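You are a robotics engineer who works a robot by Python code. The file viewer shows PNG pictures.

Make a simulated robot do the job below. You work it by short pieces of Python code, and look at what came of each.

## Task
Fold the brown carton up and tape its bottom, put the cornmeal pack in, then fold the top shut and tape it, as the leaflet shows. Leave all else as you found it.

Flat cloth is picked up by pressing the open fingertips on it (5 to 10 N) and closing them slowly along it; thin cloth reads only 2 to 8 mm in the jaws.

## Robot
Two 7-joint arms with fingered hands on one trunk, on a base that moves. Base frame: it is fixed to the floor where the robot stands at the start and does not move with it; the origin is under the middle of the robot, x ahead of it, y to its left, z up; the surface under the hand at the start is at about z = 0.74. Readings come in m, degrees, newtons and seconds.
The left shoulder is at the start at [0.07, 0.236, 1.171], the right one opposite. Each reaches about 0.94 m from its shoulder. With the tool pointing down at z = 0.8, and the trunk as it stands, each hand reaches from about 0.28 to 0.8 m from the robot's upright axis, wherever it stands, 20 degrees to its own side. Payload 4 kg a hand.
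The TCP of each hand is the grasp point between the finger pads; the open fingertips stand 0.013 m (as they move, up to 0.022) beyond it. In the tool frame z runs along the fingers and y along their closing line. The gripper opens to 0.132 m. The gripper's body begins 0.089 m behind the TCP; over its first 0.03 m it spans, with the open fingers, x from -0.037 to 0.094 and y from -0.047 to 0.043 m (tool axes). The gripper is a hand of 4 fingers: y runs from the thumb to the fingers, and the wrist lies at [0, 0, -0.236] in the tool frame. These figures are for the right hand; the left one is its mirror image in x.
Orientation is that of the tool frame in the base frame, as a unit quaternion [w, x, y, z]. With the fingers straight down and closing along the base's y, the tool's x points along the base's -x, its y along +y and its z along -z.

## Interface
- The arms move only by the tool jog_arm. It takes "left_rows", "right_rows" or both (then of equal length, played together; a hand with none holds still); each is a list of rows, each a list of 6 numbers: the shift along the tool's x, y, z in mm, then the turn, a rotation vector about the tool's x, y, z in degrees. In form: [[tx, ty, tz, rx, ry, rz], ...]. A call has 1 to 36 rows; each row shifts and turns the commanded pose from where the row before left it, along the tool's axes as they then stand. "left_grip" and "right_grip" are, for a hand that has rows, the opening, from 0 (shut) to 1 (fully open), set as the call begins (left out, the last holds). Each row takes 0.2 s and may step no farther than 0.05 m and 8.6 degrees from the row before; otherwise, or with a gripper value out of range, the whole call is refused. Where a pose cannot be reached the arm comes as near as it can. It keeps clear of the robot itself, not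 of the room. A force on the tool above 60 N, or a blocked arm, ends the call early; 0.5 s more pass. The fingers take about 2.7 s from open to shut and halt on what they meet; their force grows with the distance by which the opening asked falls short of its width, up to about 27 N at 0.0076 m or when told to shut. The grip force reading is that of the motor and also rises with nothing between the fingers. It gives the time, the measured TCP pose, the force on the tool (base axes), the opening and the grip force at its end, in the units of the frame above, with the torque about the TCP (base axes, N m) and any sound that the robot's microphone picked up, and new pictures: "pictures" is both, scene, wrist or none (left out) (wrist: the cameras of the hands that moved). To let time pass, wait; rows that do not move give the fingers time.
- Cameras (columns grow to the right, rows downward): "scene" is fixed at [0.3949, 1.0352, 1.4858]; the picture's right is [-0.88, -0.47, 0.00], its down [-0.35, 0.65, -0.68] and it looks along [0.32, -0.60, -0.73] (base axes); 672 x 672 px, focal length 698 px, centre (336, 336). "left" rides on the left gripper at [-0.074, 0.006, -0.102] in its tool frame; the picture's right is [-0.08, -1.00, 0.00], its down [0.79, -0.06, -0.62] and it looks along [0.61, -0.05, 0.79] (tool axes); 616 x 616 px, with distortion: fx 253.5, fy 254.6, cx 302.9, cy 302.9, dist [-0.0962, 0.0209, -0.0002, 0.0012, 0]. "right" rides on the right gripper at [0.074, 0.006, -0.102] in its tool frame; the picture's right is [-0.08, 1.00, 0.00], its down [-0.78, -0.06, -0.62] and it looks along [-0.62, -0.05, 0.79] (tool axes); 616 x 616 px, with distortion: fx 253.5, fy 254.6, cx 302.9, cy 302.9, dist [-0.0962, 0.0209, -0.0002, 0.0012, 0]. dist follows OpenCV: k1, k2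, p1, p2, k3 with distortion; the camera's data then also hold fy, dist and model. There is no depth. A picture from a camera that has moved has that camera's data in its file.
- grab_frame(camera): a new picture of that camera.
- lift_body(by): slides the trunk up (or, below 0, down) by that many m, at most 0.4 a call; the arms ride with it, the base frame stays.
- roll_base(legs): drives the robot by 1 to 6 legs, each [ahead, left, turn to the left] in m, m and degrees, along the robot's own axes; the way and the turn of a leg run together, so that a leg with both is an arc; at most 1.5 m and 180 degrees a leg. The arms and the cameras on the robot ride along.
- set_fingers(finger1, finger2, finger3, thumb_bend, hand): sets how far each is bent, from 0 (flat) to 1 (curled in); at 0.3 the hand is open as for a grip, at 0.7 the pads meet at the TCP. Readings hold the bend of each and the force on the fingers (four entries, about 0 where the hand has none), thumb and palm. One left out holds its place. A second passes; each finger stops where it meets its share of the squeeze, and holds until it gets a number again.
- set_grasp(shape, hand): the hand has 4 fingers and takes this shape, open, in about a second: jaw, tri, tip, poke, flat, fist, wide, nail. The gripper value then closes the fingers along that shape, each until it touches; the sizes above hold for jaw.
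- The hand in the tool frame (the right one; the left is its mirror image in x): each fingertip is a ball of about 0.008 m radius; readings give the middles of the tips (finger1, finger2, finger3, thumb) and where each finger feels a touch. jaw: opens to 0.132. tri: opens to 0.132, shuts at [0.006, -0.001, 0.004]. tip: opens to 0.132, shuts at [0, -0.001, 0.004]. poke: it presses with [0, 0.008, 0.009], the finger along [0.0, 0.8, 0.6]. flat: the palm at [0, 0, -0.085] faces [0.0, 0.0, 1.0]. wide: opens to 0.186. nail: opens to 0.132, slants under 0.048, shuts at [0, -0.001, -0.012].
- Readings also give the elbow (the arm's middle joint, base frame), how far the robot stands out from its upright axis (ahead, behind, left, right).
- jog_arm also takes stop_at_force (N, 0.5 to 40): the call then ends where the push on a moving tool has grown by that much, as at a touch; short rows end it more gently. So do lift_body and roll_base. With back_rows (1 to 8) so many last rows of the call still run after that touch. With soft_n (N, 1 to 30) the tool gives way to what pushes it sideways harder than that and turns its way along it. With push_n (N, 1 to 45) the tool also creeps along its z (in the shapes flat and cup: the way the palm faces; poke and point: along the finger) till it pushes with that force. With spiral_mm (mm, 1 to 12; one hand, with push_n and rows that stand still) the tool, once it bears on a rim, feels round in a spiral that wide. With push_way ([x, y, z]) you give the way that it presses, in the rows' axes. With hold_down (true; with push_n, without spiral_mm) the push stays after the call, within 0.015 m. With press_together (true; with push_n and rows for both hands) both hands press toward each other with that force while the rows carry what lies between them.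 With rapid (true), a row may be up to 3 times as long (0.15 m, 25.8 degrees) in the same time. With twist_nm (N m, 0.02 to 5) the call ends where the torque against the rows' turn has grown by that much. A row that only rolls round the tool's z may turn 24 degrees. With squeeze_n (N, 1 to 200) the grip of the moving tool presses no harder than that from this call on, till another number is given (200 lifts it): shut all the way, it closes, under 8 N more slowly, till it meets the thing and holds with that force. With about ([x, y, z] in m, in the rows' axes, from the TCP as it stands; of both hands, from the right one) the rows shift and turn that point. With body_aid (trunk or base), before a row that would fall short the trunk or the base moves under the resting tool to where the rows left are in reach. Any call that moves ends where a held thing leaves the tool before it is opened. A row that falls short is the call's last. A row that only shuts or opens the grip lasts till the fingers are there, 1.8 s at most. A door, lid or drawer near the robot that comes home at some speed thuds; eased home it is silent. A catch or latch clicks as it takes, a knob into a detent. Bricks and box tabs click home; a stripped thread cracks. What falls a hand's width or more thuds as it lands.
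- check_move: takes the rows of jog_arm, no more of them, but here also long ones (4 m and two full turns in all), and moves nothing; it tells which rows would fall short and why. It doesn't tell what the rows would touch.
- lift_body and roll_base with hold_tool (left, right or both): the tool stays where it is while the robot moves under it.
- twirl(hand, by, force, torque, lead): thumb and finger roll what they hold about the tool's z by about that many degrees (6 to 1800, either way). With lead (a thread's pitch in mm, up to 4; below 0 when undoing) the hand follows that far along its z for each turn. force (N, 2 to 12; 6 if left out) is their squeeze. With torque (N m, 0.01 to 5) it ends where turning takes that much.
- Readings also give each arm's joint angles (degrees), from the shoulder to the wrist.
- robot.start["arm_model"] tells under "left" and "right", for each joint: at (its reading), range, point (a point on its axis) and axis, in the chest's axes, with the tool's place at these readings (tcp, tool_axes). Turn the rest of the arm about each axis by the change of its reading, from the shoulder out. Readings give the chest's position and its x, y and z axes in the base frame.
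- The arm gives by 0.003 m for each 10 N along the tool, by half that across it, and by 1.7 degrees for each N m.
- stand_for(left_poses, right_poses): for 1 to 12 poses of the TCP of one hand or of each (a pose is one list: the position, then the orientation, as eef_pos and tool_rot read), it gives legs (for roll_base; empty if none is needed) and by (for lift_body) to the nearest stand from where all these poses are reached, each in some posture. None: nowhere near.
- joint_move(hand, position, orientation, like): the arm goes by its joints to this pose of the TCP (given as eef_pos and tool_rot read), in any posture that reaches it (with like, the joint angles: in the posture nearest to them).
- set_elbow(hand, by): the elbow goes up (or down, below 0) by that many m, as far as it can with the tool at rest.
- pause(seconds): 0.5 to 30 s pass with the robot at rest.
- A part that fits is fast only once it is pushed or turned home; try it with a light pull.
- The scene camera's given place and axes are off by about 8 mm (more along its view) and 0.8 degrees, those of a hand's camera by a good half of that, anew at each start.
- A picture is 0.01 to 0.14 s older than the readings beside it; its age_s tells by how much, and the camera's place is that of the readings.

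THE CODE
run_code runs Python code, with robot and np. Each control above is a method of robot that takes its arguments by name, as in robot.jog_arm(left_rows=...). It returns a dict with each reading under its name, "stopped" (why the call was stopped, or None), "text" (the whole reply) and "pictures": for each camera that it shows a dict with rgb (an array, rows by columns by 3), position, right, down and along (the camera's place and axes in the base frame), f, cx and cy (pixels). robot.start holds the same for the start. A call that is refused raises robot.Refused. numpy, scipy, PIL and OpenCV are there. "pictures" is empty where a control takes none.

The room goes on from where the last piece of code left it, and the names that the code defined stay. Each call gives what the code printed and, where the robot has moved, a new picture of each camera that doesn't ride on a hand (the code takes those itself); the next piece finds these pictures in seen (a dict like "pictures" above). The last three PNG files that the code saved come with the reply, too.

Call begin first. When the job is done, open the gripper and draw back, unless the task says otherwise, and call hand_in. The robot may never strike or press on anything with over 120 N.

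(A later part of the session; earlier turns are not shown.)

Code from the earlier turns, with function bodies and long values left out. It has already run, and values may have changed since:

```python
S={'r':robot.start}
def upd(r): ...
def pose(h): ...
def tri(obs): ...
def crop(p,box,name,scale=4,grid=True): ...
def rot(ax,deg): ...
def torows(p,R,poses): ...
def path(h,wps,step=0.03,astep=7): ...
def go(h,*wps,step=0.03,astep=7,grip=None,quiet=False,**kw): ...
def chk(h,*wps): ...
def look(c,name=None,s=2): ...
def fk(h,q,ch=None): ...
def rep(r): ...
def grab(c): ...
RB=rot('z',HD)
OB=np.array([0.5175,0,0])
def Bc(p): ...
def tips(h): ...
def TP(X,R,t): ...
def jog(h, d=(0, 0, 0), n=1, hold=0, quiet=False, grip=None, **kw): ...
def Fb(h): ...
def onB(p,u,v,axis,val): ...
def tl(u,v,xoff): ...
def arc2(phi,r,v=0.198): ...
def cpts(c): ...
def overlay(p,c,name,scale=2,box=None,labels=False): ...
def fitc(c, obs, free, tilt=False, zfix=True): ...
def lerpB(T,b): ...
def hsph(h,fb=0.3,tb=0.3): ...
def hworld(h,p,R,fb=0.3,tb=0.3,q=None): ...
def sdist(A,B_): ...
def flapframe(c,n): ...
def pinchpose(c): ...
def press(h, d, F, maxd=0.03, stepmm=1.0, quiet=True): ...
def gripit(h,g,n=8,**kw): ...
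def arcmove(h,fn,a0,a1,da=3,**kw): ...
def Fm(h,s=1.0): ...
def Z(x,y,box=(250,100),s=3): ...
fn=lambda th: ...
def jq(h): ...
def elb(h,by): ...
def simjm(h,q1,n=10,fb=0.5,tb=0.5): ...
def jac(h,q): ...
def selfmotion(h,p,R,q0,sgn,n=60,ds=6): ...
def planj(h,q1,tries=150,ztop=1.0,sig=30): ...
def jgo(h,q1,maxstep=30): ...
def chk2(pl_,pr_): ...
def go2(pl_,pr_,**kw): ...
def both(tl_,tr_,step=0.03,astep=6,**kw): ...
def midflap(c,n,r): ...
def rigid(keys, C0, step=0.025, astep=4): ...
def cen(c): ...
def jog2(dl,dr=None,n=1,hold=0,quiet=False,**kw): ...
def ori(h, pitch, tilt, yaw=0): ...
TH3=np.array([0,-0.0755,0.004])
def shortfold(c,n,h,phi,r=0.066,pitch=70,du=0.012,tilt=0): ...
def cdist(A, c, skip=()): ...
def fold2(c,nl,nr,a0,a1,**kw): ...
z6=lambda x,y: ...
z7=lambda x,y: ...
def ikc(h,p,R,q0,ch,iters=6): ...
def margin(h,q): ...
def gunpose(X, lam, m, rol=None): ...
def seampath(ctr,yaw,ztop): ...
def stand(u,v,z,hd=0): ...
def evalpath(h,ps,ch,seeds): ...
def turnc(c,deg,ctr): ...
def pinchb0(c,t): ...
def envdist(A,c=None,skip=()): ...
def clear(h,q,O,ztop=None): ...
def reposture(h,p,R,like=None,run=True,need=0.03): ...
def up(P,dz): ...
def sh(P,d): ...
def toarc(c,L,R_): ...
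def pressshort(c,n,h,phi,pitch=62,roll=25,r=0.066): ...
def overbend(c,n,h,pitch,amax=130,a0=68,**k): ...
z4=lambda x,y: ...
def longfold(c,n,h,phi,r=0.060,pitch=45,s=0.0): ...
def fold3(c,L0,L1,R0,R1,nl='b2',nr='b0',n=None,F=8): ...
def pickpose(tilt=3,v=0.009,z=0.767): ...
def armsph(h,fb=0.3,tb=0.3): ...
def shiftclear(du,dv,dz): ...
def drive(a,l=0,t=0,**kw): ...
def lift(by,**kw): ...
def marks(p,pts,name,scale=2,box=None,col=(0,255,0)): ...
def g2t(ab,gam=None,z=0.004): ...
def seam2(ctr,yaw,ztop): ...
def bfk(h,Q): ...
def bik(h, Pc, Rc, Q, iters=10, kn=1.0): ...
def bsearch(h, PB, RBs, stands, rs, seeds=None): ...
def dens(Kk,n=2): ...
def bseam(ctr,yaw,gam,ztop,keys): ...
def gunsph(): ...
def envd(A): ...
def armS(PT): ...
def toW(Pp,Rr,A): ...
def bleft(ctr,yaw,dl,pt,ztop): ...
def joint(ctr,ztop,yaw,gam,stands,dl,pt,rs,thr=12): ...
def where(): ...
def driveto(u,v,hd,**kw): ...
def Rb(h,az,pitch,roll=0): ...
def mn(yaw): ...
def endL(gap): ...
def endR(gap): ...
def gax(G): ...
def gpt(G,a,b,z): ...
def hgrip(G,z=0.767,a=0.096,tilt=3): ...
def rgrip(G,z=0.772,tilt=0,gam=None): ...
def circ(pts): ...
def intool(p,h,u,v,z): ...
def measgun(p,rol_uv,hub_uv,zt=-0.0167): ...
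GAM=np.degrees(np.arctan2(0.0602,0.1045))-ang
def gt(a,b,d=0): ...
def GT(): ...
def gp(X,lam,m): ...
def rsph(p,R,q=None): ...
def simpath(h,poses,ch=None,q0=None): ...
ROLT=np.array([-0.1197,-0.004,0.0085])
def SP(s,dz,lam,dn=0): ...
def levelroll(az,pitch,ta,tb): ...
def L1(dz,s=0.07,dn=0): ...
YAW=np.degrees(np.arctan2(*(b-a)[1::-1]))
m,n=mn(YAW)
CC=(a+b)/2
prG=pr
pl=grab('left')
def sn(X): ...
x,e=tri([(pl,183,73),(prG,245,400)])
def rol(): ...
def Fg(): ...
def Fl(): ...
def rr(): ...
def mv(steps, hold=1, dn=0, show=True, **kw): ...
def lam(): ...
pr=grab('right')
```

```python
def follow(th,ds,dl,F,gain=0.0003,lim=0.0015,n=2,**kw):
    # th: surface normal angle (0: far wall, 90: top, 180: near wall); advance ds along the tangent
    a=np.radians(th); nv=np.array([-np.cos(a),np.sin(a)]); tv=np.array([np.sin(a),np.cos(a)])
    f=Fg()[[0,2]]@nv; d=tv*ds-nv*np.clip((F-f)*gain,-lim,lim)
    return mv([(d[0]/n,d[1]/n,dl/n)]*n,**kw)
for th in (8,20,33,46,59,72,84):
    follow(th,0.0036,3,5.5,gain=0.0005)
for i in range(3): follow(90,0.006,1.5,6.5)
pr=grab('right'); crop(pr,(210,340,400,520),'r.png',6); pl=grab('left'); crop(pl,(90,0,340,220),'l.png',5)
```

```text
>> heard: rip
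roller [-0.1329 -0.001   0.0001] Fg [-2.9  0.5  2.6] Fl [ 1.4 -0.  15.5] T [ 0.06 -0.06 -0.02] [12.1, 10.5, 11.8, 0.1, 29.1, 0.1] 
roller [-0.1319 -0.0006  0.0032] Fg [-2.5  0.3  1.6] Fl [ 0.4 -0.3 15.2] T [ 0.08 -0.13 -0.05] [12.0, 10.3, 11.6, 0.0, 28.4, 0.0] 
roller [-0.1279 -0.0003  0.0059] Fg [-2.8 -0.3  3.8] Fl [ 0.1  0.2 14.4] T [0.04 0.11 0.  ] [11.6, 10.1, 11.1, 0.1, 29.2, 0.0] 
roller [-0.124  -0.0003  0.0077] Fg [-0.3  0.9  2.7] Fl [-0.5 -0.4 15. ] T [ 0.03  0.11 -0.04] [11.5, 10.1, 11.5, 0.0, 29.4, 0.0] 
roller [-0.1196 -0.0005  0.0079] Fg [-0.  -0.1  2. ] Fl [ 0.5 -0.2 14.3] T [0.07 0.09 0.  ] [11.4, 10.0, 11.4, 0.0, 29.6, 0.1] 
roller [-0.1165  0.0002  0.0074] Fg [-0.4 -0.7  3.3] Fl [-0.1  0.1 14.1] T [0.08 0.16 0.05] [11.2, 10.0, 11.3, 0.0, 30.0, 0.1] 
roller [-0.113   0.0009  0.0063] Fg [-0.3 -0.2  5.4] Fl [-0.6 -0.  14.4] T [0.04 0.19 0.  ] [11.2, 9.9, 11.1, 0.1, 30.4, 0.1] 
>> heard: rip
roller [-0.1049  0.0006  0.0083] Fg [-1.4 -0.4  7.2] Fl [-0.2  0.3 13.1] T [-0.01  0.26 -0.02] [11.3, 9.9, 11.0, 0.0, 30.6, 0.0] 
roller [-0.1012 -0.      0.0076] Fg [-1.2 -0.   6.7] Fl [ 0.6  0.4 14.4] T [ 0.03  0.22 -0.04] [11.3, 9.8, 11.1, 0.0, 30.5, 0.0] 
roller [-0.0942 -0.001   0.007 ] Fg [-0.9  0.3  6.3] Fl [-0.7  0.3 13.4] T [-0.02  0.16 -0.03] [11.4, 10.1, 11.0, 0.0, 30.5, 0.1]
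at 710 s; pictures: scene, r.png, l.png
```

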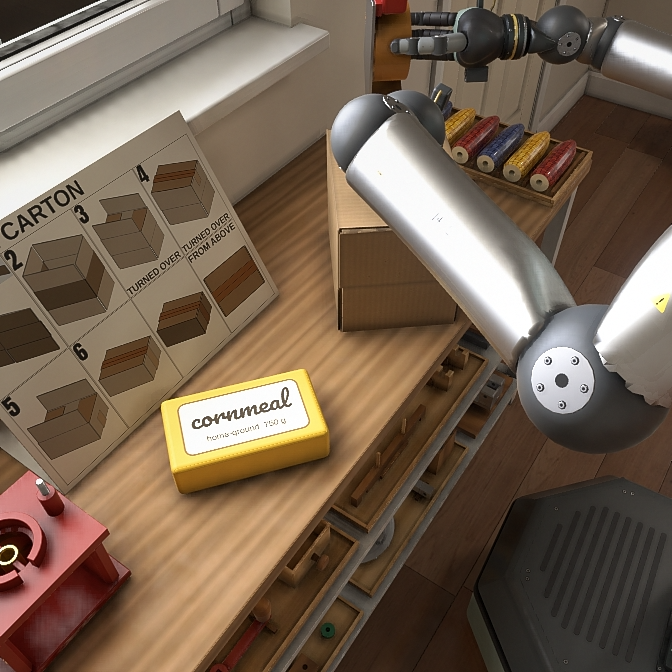

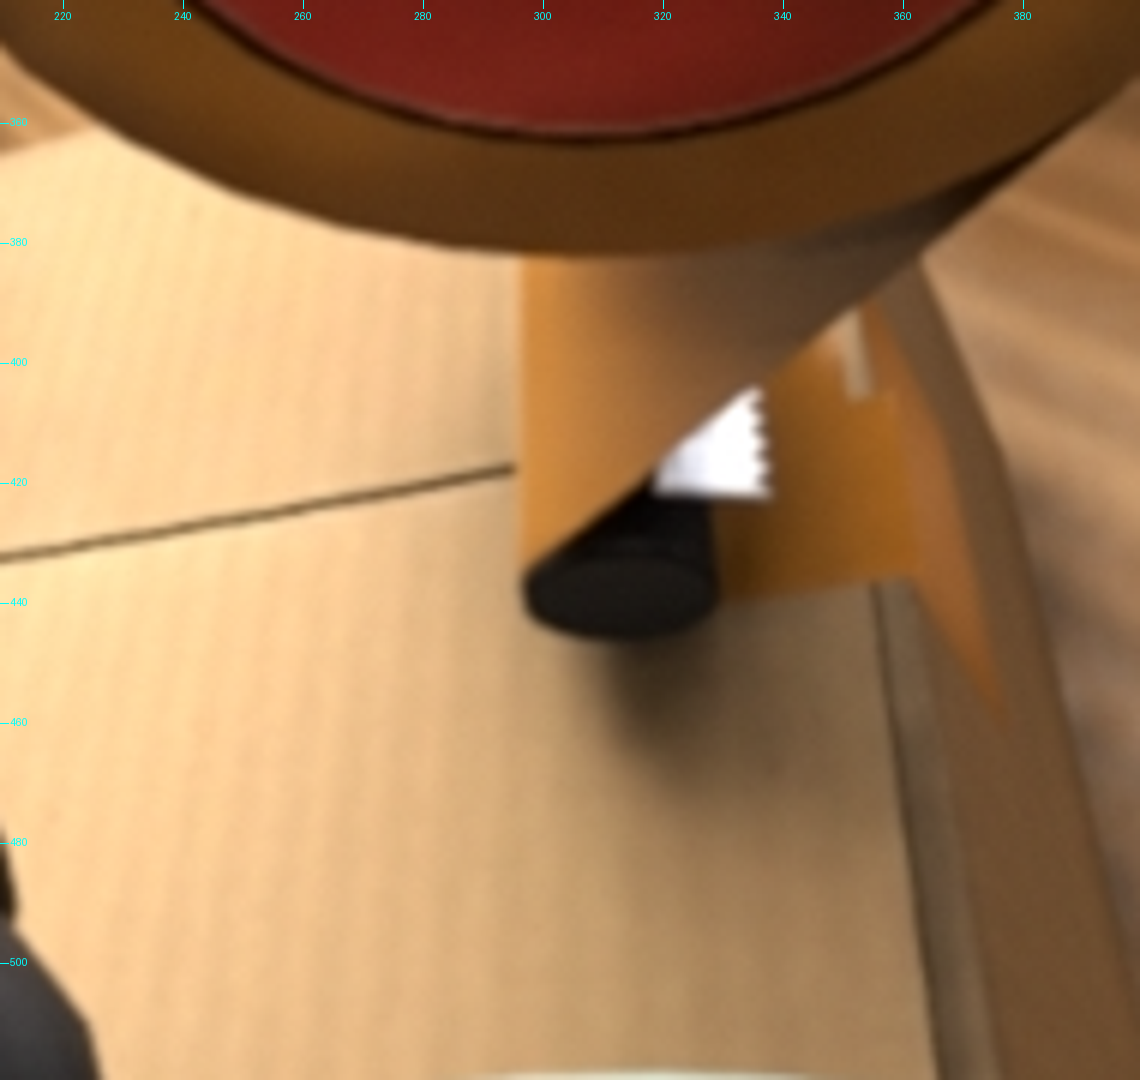

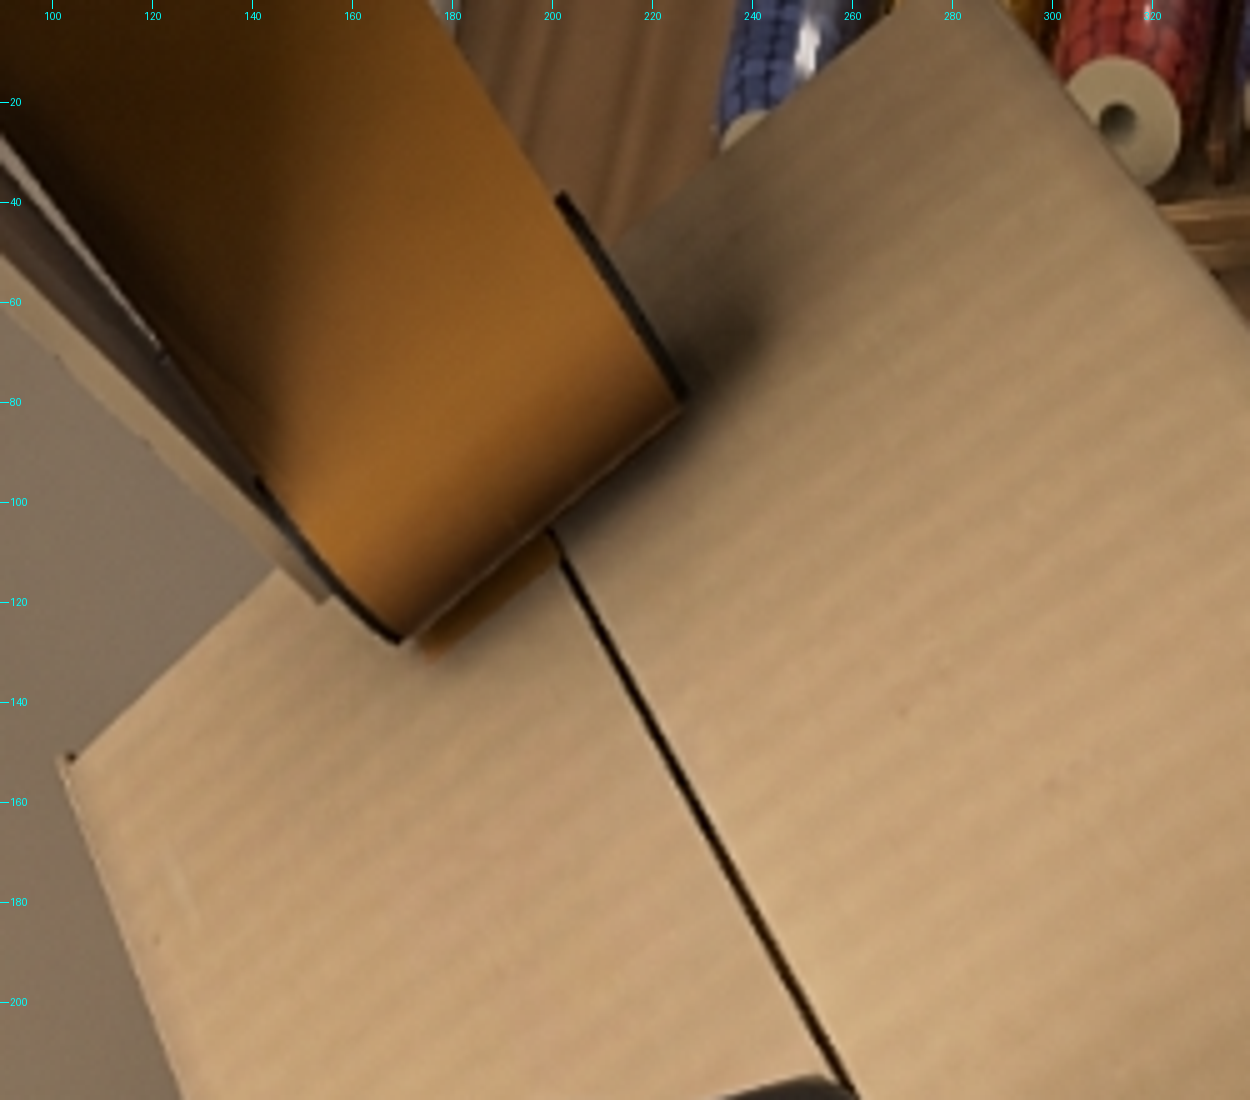

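```python
for i in range(7): follow(90,0.008,0,9)
print(lam())
pr=grab('right'); crop(pr,(210,340,460,520),'r.png',5)
Lh=hworld('left',*pose('left'),0.6,0.6,jq('left')); print(sdist(rsph(*pose('right')),Lh))
RL2=Rb('left',YAW-180-14,46,0)
def L2(dz,s=0.04,dn=0.066): return TP(CC+m*s+n*dn+[0,0,0.008+dz],RL2,TH3)
q=simpath('left',path('left',[L2(0.02),L2(0)],0.03,8)); print([(x[0].round().tolist(),round(x[1])) for x in q[-2:]])
Lh2=hworld('left',*L2(0),0.3,0.3,q[-1][0]); print(envdist(Lh2), np.sort(Lh2[:,2]-Lh2[:,3]-0.931)[:4].round(3))
ks=[(-0.03,0.008,12),(0,0.008,25),(0.04,0.008,40),(0.08,0.008,55),(0.12,0.008,65),(0.137,-0.005,85),(0.137,-0.055,95),(0.137,-0.055,60),(0.137,-0.055,25)]
qs=simpath('right',[SP(*k) for k in ks])
for k,(qq,mg) in zip(ks,qs): print(k,qq.round(),round(mg),sdist(rsph(*SP(*k),qq),Lh2),envdist(rsph(*SP(*k),qq)))
```

```text
>> heard: rip
roller [-0.0855  0.0003  0.0081] Fg [-0.3 -1.   7.3] Fl [ 0.2 -0.3 13.7] T [0.02 0.16 0.  ] [11.4, 9.9, 11.1, 0.0, 30.5, 0.0] 
roller [-0.0773 -0.0005  0.0072] Fg [-0.6  0.2 10.1] Fl [-1.4  0.3 13.6] T [ 0.    0.22 -0.04] [11.5, 9.8, 10.9, 0.1, 30.9, 0.0] 
roller [-0.0712  0.0005  0.0076] Fg [-1.3 -0.1  9.5] Fl [ 0.5  0.2 14. ] T [0.05 0.24 0.01] [11.5, 9.8, 10.9, 0.1, 30.8, 0.0] 
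>> heard: rip
roller [-0.0623  0.0015  0.0066] Fg [-1.4  0.1 10.2] Fl [-0.2 -0.7 12.7] T [ 0.03  0.23 -0.03] [11.4, 10.3, 10.3, 0.0, 30.4, 0.0] 
roller [-0.0546  0.0002  0.0067] Fg [-0.3  1.2  8.5] Fl [-0.6  0.2 14.2] T [-0.02  0.18 -0.01] [11.1, 10.4, 10.4, 0.0, 30.3, 0.0] 
>> heard: rip
roller [-0.0471 -0.0003  0.0071] Fg [-0.6  0.3  7.3] Fl [-1.   0.6 14. ] T [-0.01  0.16  0.  ] [11.1, 10.4, 10.5, 0.0, 30.3, 0.0] 
roller [-0.0378 -0.0004  0.0075] Fg [-0.8 -0.8 10. ] Fl [-0.5  0.4 13.8] T [0.05 0.24 0.  ] [11.2, 10.3, 10.4, 0.1, 30.4, 0.1] 
10.559811665821854
(0.053, 57, 0)
[([50.0, 29.0, -55.0, 67.0, -56.0, -1.0, 126.0], 28), ([51.0, 29.0, -58.0, 64.0, -53.0, 0.0, 125.0], 31)]
(0.041, 'leaflet', 18) [-0.017 -0.013 -0.008 -0.004]
(-0.03, 0.008, 12) [ -8.  -0.   7. 102. -41.  -3. 110.] 23 (0.065, 63, 27) (0.177, 'sill', 59)
(0, 0.008, 25) [-13.   4.  -6. 109. -28.  -3.  98.] 27 (0.041, 63, 27) (0.19, 'bench', 63)
(0.04, 0.008, 40) [-17.   7. -20. 112. -14.  -3.  80.] 30 (0.025, 63, 27) (0.191, 'bench', 63)
(0.08, 0.008, 55) [-19.   7. -33. 111.  -1.  -2.  60.] 30 (0.037, 63, 30) (0.191, 'bench', 63)
(0.12, 0.008, 65) [-18.   7. -43. 108.   9.   1.  47.] 30 (0.063, 63, 31) (0.188, 'pack', 63)
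(0.137, -0.005, 85) [-15.   6. -53.  98.  18.   8.  28.] 29 (0.081, 63, 31) (0.148, 'pack', 62)
(0.137, -0.055, 95) [-11.   4. -56.  83.  22.  18.  23.] 27 (0.1, 63, 30) (0.083, 'pack', 62)
(0.137, -0.055, 60) [-14.   8. -48.  97.  13.   9.  56.] 31 (0.093, 60, 33) (0.128, 'bench', 63)
(0.137, -0.055, 25) [-14.  11. -38. 102.   4.   6.  94.] 34 (0.05, 59, 32) (0.127, 'bench', 63)
at 715 s; pictures: scene, r.png
```

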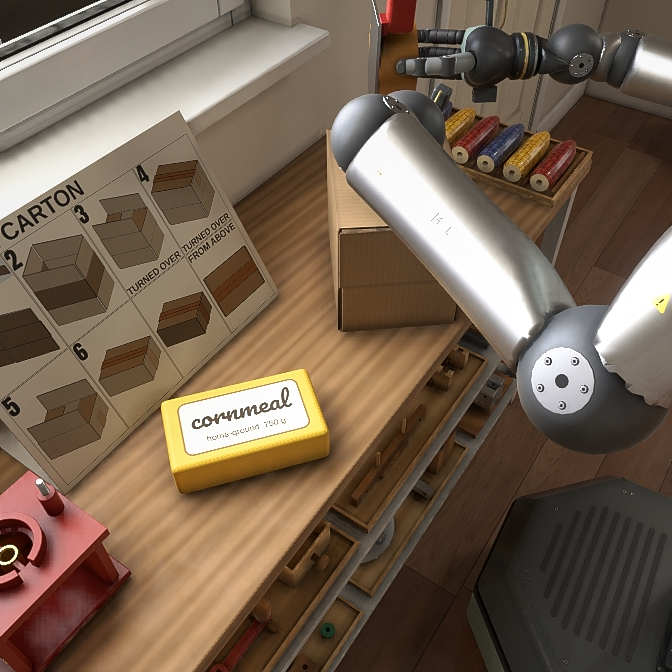

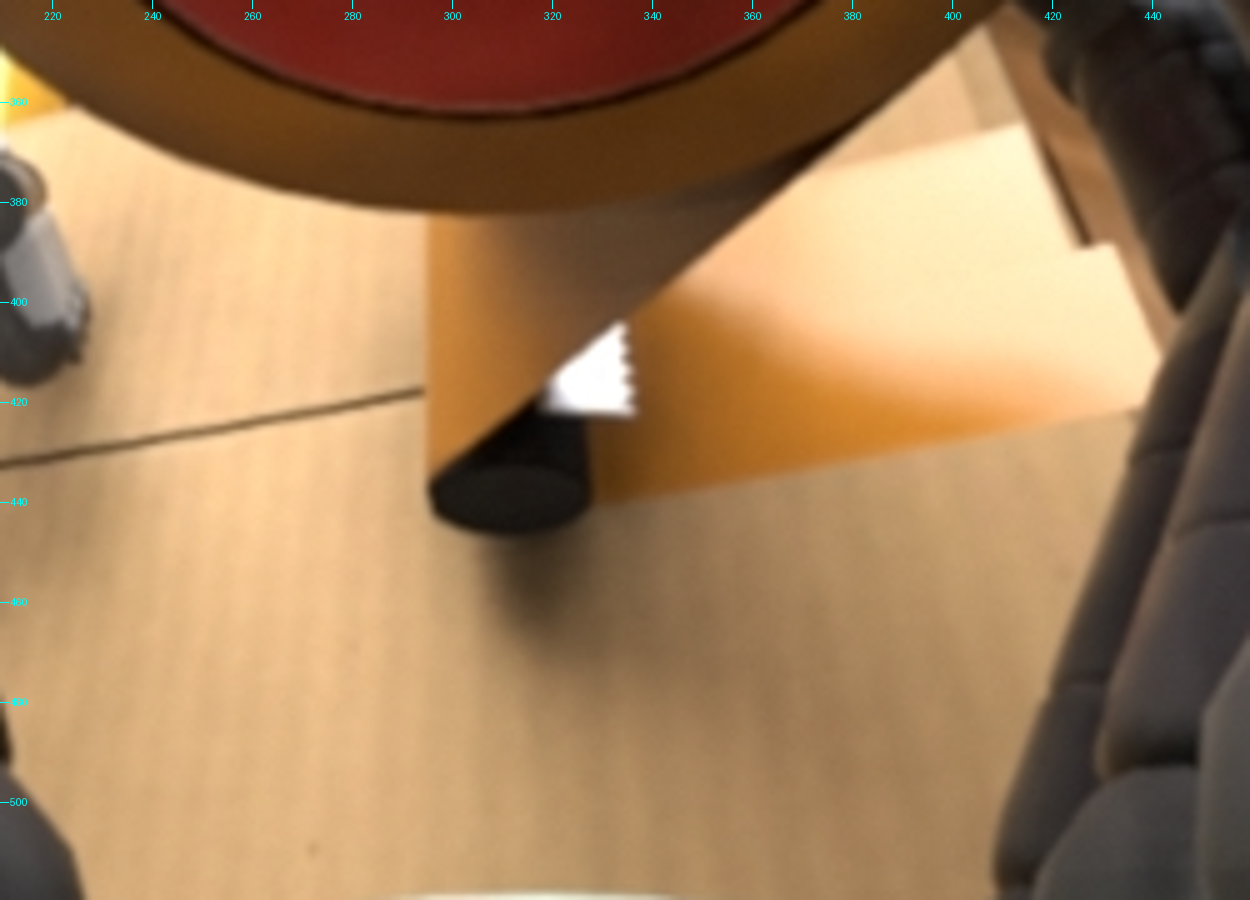

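```python
jog('left',(0,0,0.02),n=3,hold=1,quiet=True); rr()
Rg=rsph(*pose('right'),jq('right'))
w=L2(0.035)
print([sdist(Rg,hworld('left',p_,R_,0.6,0.6))[0] for p_,R_ in path('left',[w],0.03,8)])
go('left',w,step=0.02,astep=5); gripit('left',1.0,n=5); rr()
go('left',L2(0.004),step=0.01,stop_at_force=5)
for i in range(6):
    if Fb('left')[2]>13: break
    jog('left',(0,0,-0.002),hold=2,quiet=True); rr()
print(jq('left'))
pl=look('left','l.png',2)
```

```text
STOPPED: stopped in row 4 (left hand): the held thing left the tool; the commanded pose is now the measured one
>> stopped in row 4 (left hand): the held thing left the tool; the commanded pose is now the measured one
roller [-0.0384  0.0009  0.007 ] Fg [-0.1 -0.9  3.7] Fl [-0.4  0.4 -0.3] T [ 0.02  0.14 -0.01] [11.0, 10.4, 11.1, 0.1, 30.2, 0.0] 
[0.051, 0.056, 0.068, 0.076, 0.085, 0.098]
left B [0.2458 0.3849 0.9775] z [ 0.29 -0.63 -0.72] y [ 0.91  0.41 -0.  ] F [ 0.2 -0.7 -0.4] w 0.0352 gf 0.0 ff [0.0, 0.1, 0.1, 0.1, 0.0, 0.0]
left B [0.2463 0.3848 0.9779] z [ 0.29 -0.63 -0.72] y [0.91 0.42 0.  ] F [0.3 0.7 0.6] w 0.1316 gf 0.1 ff [0.1, 0.0, 0.0, 0.0, 0.0, 0.0]
roller [-0.0386  0.0007  0.007 ] Fg [-0.1  0.3  4.7] Fl [0.4 0.7 0.6] T [0.04 0.17 0.  ] [10.9, 10.3, 11.1, 0.1, 30.3, 0.0] 
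left B [0.2457 0.3887 0.9453] z [ 0.29 -0.63 -0.72] y [ 0.91  0.41 -0.  ] F [-0.4 -0.1 -0.3] w 0.1316 gf 0.0 ff [0.0, 0.0, 0.0, 0.0, 0.0, 0.0]
roller [-0.0386  0.0007  0.007 ] Fg [-0.3  0.4  4.7] Fl [ 1.1 -0.  -0.9] T [0.02 0.14 0.01] [11.0, 10.3, 11.0, 0.0, 30.3, 0.0] 
roller [-0.0386  0.0007  0.007 ] Fg [-1.   0.4  4.2] Fl [-0.2  0.2 -0.3] T [0.   0.14 0.02] [10.9, 10.4, 11.0, 0.0, 30.1, 0.0] 
roller [-0.0388  0.0007  0.0069] Fg [-0.7  0.7  4.8] Fl [-0.1  0.   2. ] T [0.01 0.17 0.03] [11.0, 10.4, 11.0, 0.0, 30.2, 0.1] 
roller [-0.0387  0.0008  0.0069] Fg [-0.2  0.6  4.3] Fl [0.2 1.  4. ] T [0.   0.13 0.01] [11.0, 10.5, 11.0, 0.0, 30.2, 0.0] 
roller [-0.0389  0.0006  0.0069] Fg [-0.1 -0.1  4.4] Fl [-0.4 -0.   5.9] T [-0.03  0.12 -0.02] [11.1, 10.5, 11.1, 0.0, 30.1, 0.0] 
roller [-0.0388  0.0006  0.0069] Fg [0.4 0.7 3.9] Fl [1.2 0.7 8.7] T [ 0.01  0.09 -0.01] [11.0, 10.4, 11.0, 0.0, 30.1, 0.1] 
[ 40.4  18.9 -28.4  58.5 -67.7 -17.5 108.8]
at 728 s; pictures: scene, l.png
```

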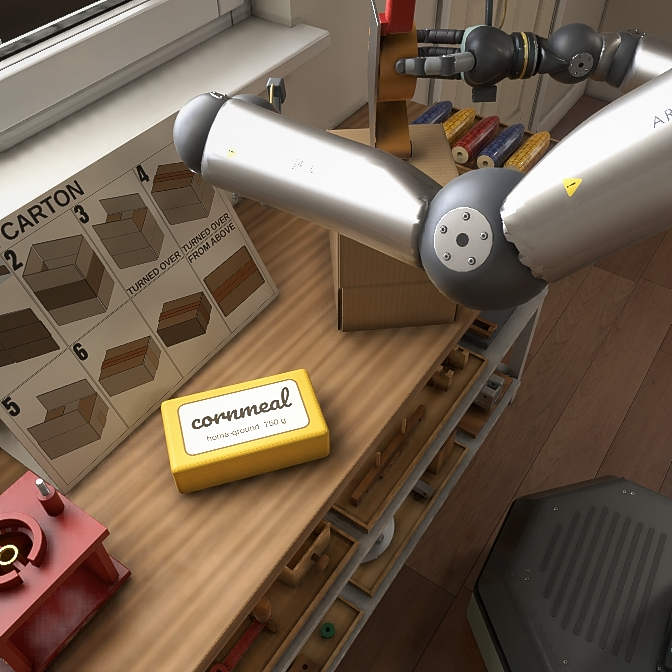

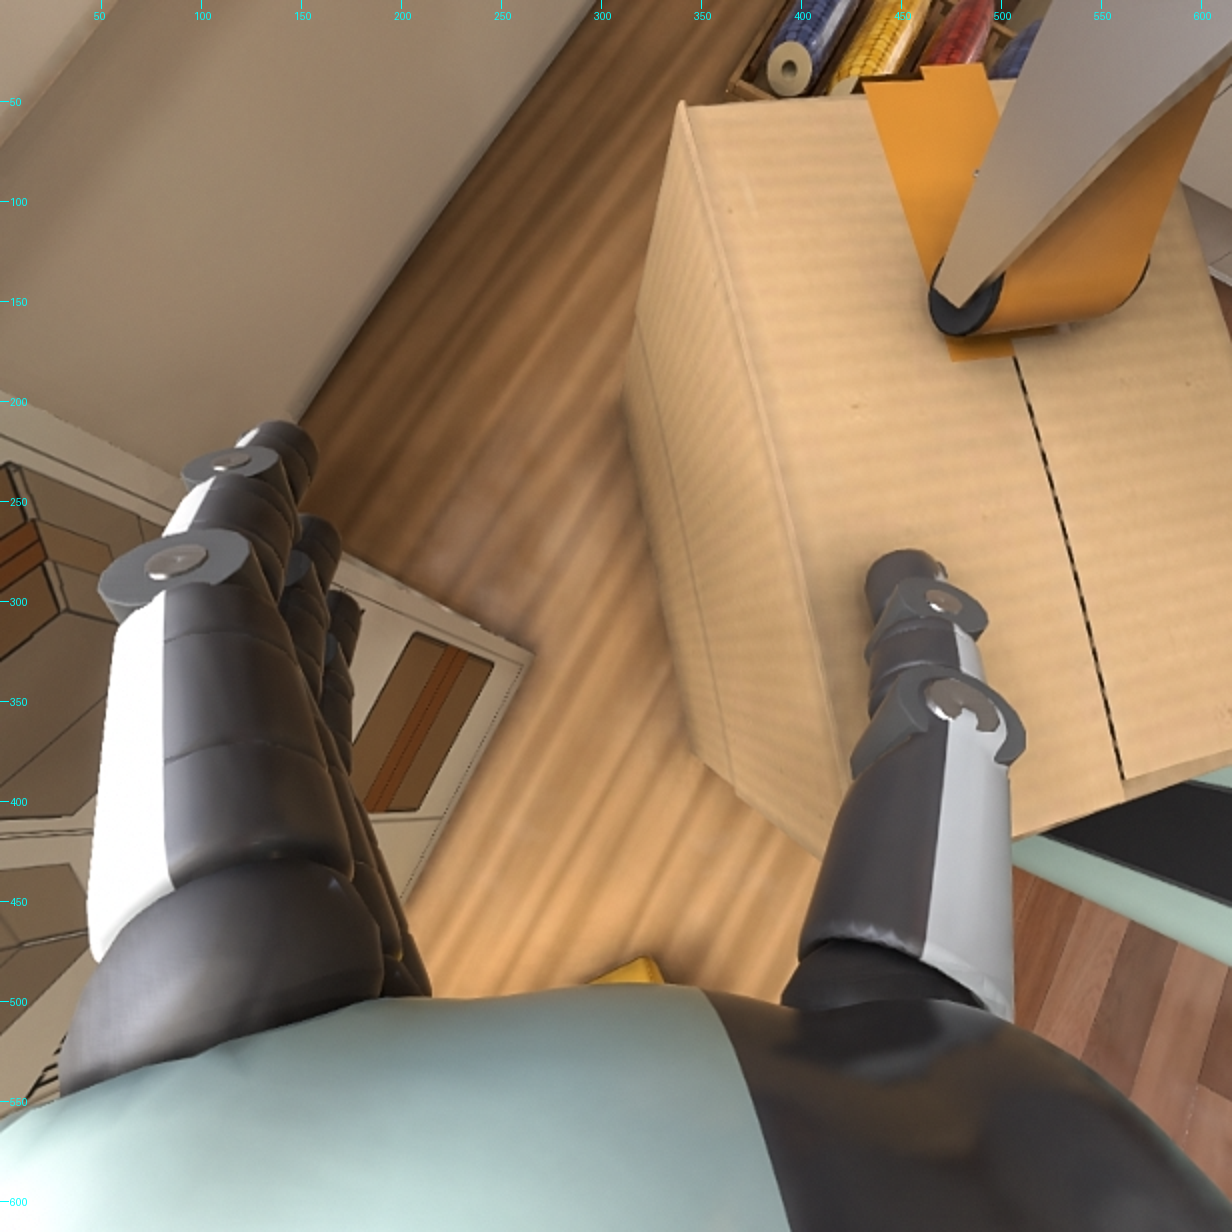

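```python
jog('left',(0,0,-0.003),hold=2,quiet=True)
def armsp(h):
    pts=(fk(h,jq(h))[2]-OB)@RB; return armS(pts)
Lh2=np.vstack([hworld('left',*pose('left'),0.3,0.3),armsp('left')]); print('elbow',sn(Bc(S['r']['left_elbow'])))
for k,(qq,mg) in zip(ks,qs): print(k,sdist(rsph(*SP(*k),qq),Lh2))
chk('right',*[SP(*k) for k in ks])
follow(90,0.0,0,9,gain=0.0003)
while sn(rol())[0]<0.102:
    s_=sn(rol())[0]; want=np.interp(s_+0.009,[-0.04,0,0.04,0.08,0.12],[10,24,39,52,62])
    r=follow(90,0.009,np.clip(want-lam(),0,4),9,gain=0.00025,dn=float(np.clip(-sn(rol())[1]*0.4,-0.0005,0.0005)))
    if r['stopped'] or Fg()[2]>25 or abs(Fg()[0])>8: break
print(lam(),jq('right'))
pr=grab('right'); crop(pr,(160,300,460,520),'r.png',4); pl=look('left','l.png',2)
```

```text
elbow [0.4432 0.0052 0.241 ]
(-0.03, 0.008, 12) (0.067, 63, 27)
(0, 0.008, 25) (0.043, 63, 27)
(0.04, 0.008, 40) (0.026, 63, 27)
(0.08, 0.008, 55) (0.037, 63, 30)
(0.12, 0.008, 65) (0.028, 56, 48)
(0.137, -0.005, 85) (0.08, 63, 31)
(0.137, -0.055, 95) (0.098, 63, 30)
(0.137, -0.055, 60) (0.064, 56, 48)
(0.137, -0.055, 25) (0.052, 59, 32)
11 rows: every row is in reach
right fingertips at the last pose, as now bent (base frame): [[0.662, 0.318, 1.014], [0.662, 0.317, 0.991], [0.658, 0.324, 0.968], [0.599, 0.415, 0.998]]
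roller [-0.0385 -0.0001  0.007 ] Fg [-0.4  0.1  5.8] Fl [-0.9  0.3 13. ] T [0.01 0.12 0.02] [11.0, 10.3, 10.8, 0.1, 30.4, 0.0] 
roller [-0.0287 -0.0001  0.0072] Fg [-0.9  0.5  8. ] Fl [ 0.  -0.6 12.3] T [ 0.    0.17 -0.03] [11.1, 10.3, 10.5, 0.0, 30.4, 0.0] 
>> heard: rip
roller [-0.0205  0.      0.0063] Fg [-0.7  0.7  9.1] Fl [ 1.   0.7 13. ] T [0.   0.11 0.01] [11.6, 10.2, 10.6, 0.0, 30.2, 0.1] 
roller [-0.0104  0.0015  0.0069] Fg [-0.8  0.3  7.4] Fl [ 0.4 -1.  12.1] T [ 0.02  0.06 -0.04] [11.5, 10.4, 10.6, 0.1, 30.1, 0.0] 
>> heard: rip
roller [-0.0033 -0.0001  0.0068] Fg [-2.2 -0.2  8.9] Fl [ 0.6  0.4 12.7] T [-0.03  0.01 -0.02] [11.6, 10.5, 10.5, 0.0, 30.0, 0.1] 
roller [0.0047 0.     0.007 ] Fg [-0.7  1.  11.7] Fl [ 0.3 -0.4 11.9] T [-0.01 -0.09 -0.02] [12.2, 10.4, 10.3, 0.0, 29.9, 0.0] 
>> heard: rip
roller [0.0142 0.0007 0.0074] Fg [ 0.  -0.4  7.8] Fl [ 0.2 -0.3 13.3] T [-0.05 -0.13 -0.01] [11.8, 10.6, 10.5, 0.0, 29.7, 0.0] 
roller [0.0247 0.0019 0.0079] Fg [ 0.6  0.  10.2] Fl [-0.4  0.5 11.9] T [-0.04 -0.19 -0.01] [12.1, 10.6, 10.2, 0.0, 29.8, 0.0] 
>> heard: rip
roller [0.033  0.0011 0.0071] Fg [-0.   0.2  9.6] Fl [ 0.7 -0.5 12.3] T [-0.06 -0.13 -0.05] [12.1, 10.5, 10.3, 0.0, 30.1, 0.0] 
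roller [0.0406 0.0002 0.0066] Fg [0.  0.7 8. ] Fl [ 0.   0.7 13.1] T [-0.09 -0.23 -0.01] [12.0, 10.5, 10.4, 0.0, 30.0, 0.0] 
roller [0.0506 0.0001 0.0071] Fg [ 0.1 -0.1  7.2] Fl [ 0.1 -0.  12.5] T [-0.06 -0.28  0.01] [12.1, 10.6, 10.6, 0.0, 29.8, 0.0] 
>> heard: rip
roller [ 0.0594 -0.0001  0.0081] Fg [-1.2 -0.4  8.3] Fl [ 0.1 -0.3 11.8] T [-0.04 -0.4  -0.02] [12.5, 10.9, 10.4, 0.1, 29.4, 0.0] 
roller [ 0.0682 -0.0011  0.0077] Fg [-1.   0.6  8.6] Fl [ 0.4  0.  12.7] T [-0.08 -0.51  0.01] [12.6, 10.8, 10.5, 0.0, 29.4, 0.1] 
>> heard: rip
roller [ 0.0758 -0.001   0.0082] Fg [-2.   0.7  8.1] Fl [ 0.3 -0.3 11.5] T [-0.1  -0.56 -0.03] [12.9, 11.0, 10.5, 0.1, 29.3, 0.1] 
roller [ 0.0852 -0.0001  0.0076] Fg [-0.9 -0.   8.1] Fl [-0.9  0.1 13.1] T [-0.17 -0.56 -0.03] [13.0, 10.8, 10.6, 0.1, 29.5, 0.1] 
>> heard: rip
roller [ 0.0946 -0.0002  0.0083] Fg [-1.2  1.3  8.8] Fl [-0.1  0.4 12.6] T [-0.19 -0.54 -0.04] [13.2, 10.8, 10.4, 0.0, 29.6, 0.0] 
roller [ 0.102  -0.0005  0.0071] Fg [-1.2 -0.3  7.9] Fl [-0.2  0.3 11.4] T [-0.16 -0.56 -0.03] [13.2, 10.8, 10.4, 0.0, 29.7, 0.1] 
58.37026206652716 [-27.3  -6.5 -22.4 110.  -16.8  -0.2  44.6]
at 743 s; pictures: scene, r.png, l.png
```

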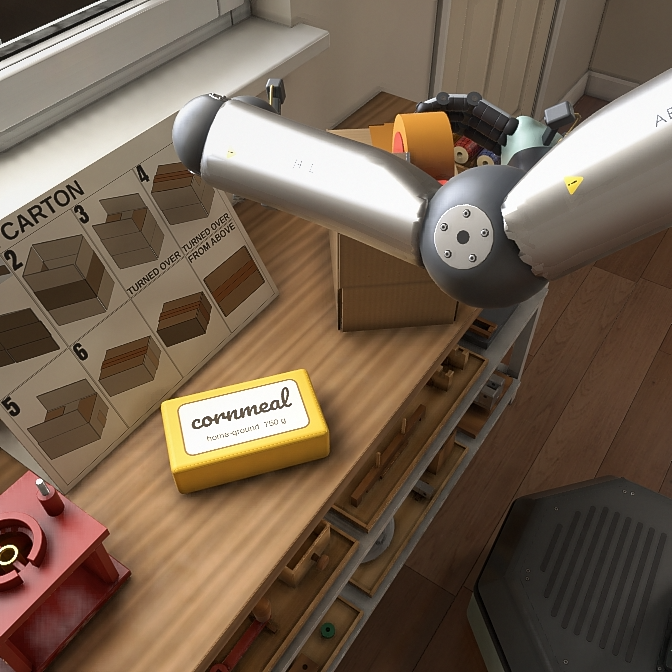

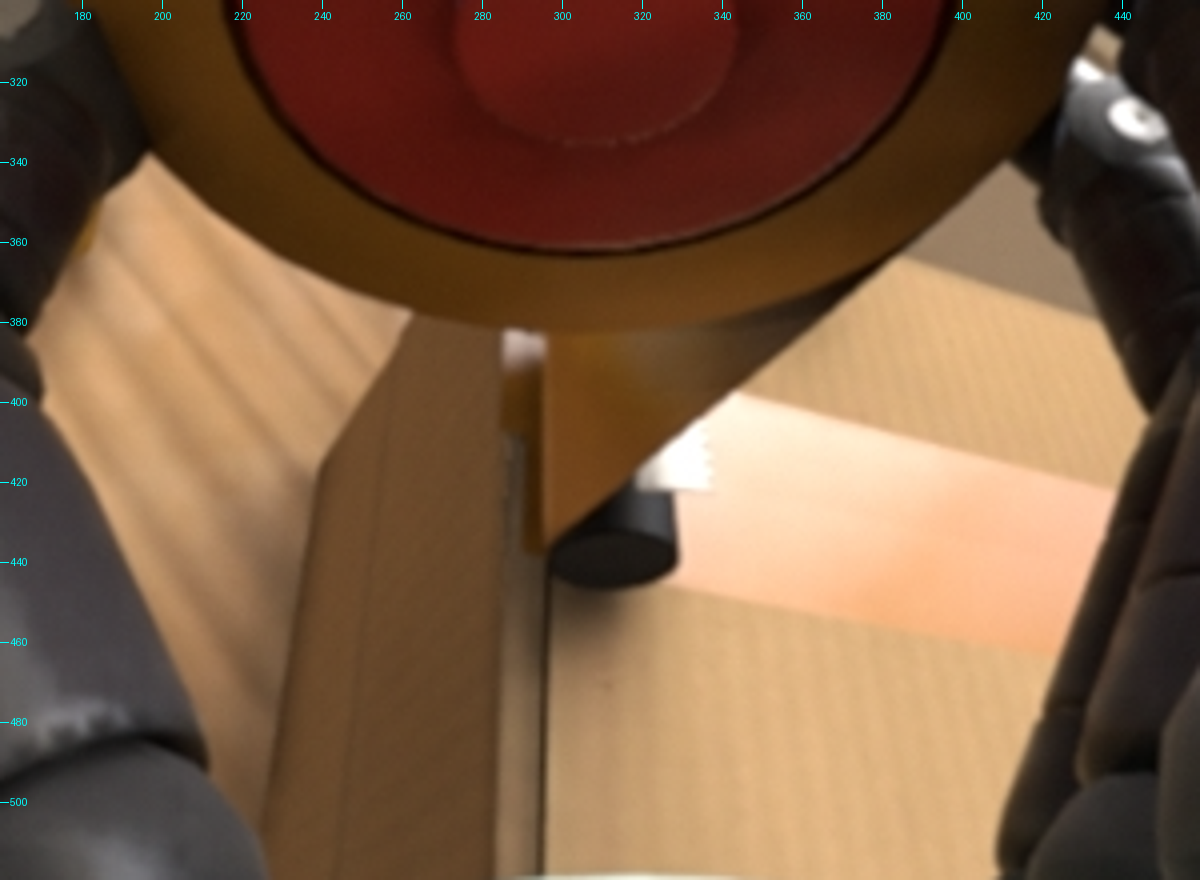

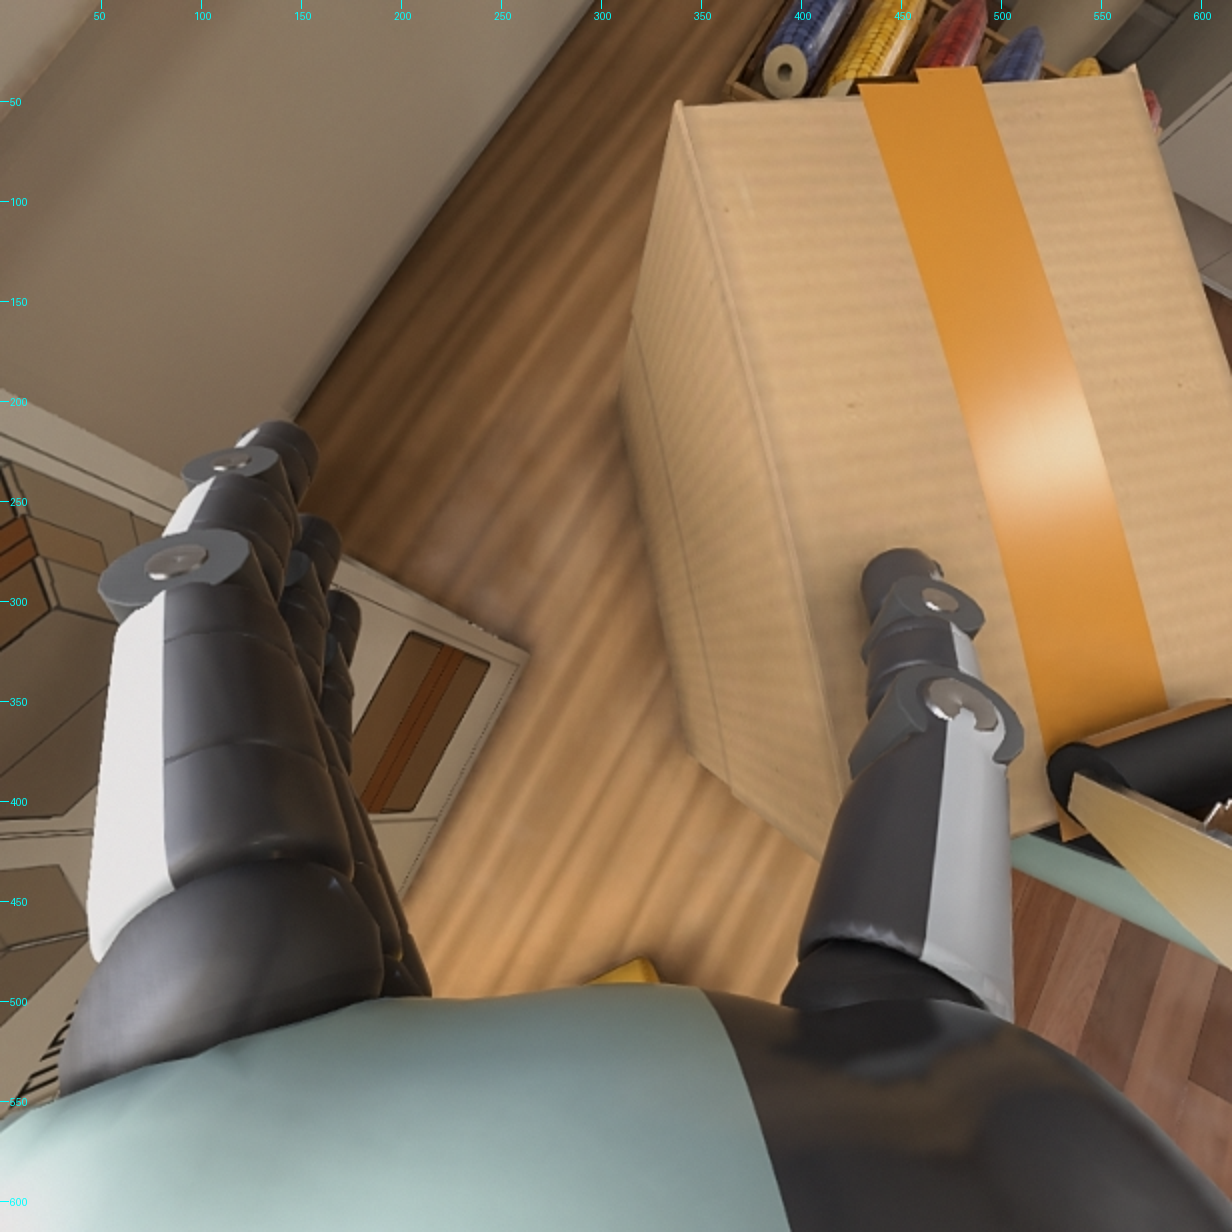

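```python
jog('left',(0,0,-0.002),hold=1,quiet=True)
follow(90,0.006,4,8,gain=0.0002); follow(90,0.005,4,7,gain=0.0002)
for th in (98,110,122,134,146,158,170,178):
    follow(th,0.0036,3,6,gain=0.0005)
print(lam())
for i in range(8):
    if sn(rol())[2]<-0.052: break
    follow(180,0.0065,0.5,5,gain=0.0005)
print(lam(),jq('right'))
pr=grab('right'); crop(pr,(160,300,460,520),'r.png',4)
```

```text
roller [0.1108 0.0004 0.0079] Fg [-1.5 -0.1  7.9] Fl [ 1.1  0.9 14.3] T [-0.12 -0.67 -0.01] [13.6, 11.0, 10.4, 0.0, 29.3, 0.1] 
roller [0.1156 0.0013 0.0076] Fg [0.  0.1 7.4] Fl [-0.   0.4 13.6] T [-0.14 -0.64 -0.03] [13.2, 10.8, 10.4, 0.0, 29.8, 0.1] 
roller [0.1233 0.0007 0.0041] Fg [3.3 0.7 3.5] Fl [-0.1 -0.4 14. ] T [-0.07  0.04  0.1 ] [11.4, 9.6, 9.8, 0.1, 32.0, 0.0] 
roller [0.1253 0.0006 0.0018] Fg [1.3 0.2 1.5] Fl [ 1.3  0.8 14.1] T [ 0.   -0.06  0.01] [11.5, 9.6, 10.2, 0.0, 32.2, 0.1] 
roller [0.1265 0.0007 0.0002] Fg [1.5 0.6 2.2] Fl [-0.2  0.5 14.6] T [-0.04 -0.    0.05] [11.4, 9.5, 10.1, 0.1, 32.3, 0.0] 
roller [ 0.1298  0.     -0.0057] Fg [ 3.  -0.   0.5] Fl [ 0.7  0.2 15.3] T [-0.    0.08  0.03] [10.8, 9.4, 9.9, 0.0, 32.6, 0.0] 
roller [ 0.1286 -0.0015 -0.0092] Fg [ 2.  -0.7  1.1] Fl [ 0.2 -0.6 14.6] T [0.03 0.08 0.03] [10.5, 9.5, 10.1, 0.0, 32.6, 0.0] 
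roller [ 0.1298 -0.0016 -0.0135] Fg [ 3.1 -0.5  0.3] Fl [-0.1 -0.3 14.6] T [0.11 0.13 0.1 ] [10.3, 9.4, 9.9, 0.0, 32.8, 0.0] 
roller [ 0.1286  0.0002 -0.0159] Fg [ 4.1 -0.4  0.9] Fl [-0.8 -0.  15.3] T [ 0.04  0.11 -0.01] [10.5, 9.4, 10.0, 0.0, 32.8, 0.0] 
>> heard: rip
roller [ 0.1296 -0.0009 -0.0189] Fg [ 3.1 -0.2  1.4] Fl [ 0.6 -0.2 15.7] T [0.04 0.11 0.08] [10.5, 9.4, 9.9, 0.0, 32.7, 0.1] 
88.8441438467485
roller [ 0.1292 -0.0004 -0.0263] Fg [ 5.1 -0.2  0.7] Fl [ 0.3 -0.8 14.9] T [0.03 0.17 0.09] [10.3, 9.3, 9.8, 0.1, 33.0, 0.1] 
roller [ 0.1283  0.0003 -0.0322] Fg [ 4.7 -0.2  0.3] Fl [-0.2 -1.  16.1] T [0.05 0.22 0.05] [10.4, 9.2, 9.8, 0.0, 32.9, 0.1] 
roller [ 0.1297 -0.0004 -0.0389] Fg [ 6.3 -0.3  0.1] Fl [ 0.8  0.3 14.4] T [0.04 0.26 0.08] [10.3, 9.2, 9.6, 0.0, 33.2, 0.0] 
>> heard: rip
roller [ 0.1293 -0.0005 -0.0458] Fg [3.9 0.3 1.6] Fl [ 0.9 -0.5 14.9] T [0.05 0.17 0.08] [10.3, 9.3, 10.0, 0.1, 32.9, 0.0] 
roller [ 0.1281  0.001  -0.0522] Fg [ 5.7 -0.4  0.2] Fl [ 0.2  0.  15. ] T [0.07 0.22 0.05] [10.6, 8.4, 10.2, 0.0, 32.7, 0.1] 
91.06967067593195 [-22.9  -5.3 -32.2  87.7  -6.8  17.5   9.5]
at 755 s; pictures: scene, r.png
```

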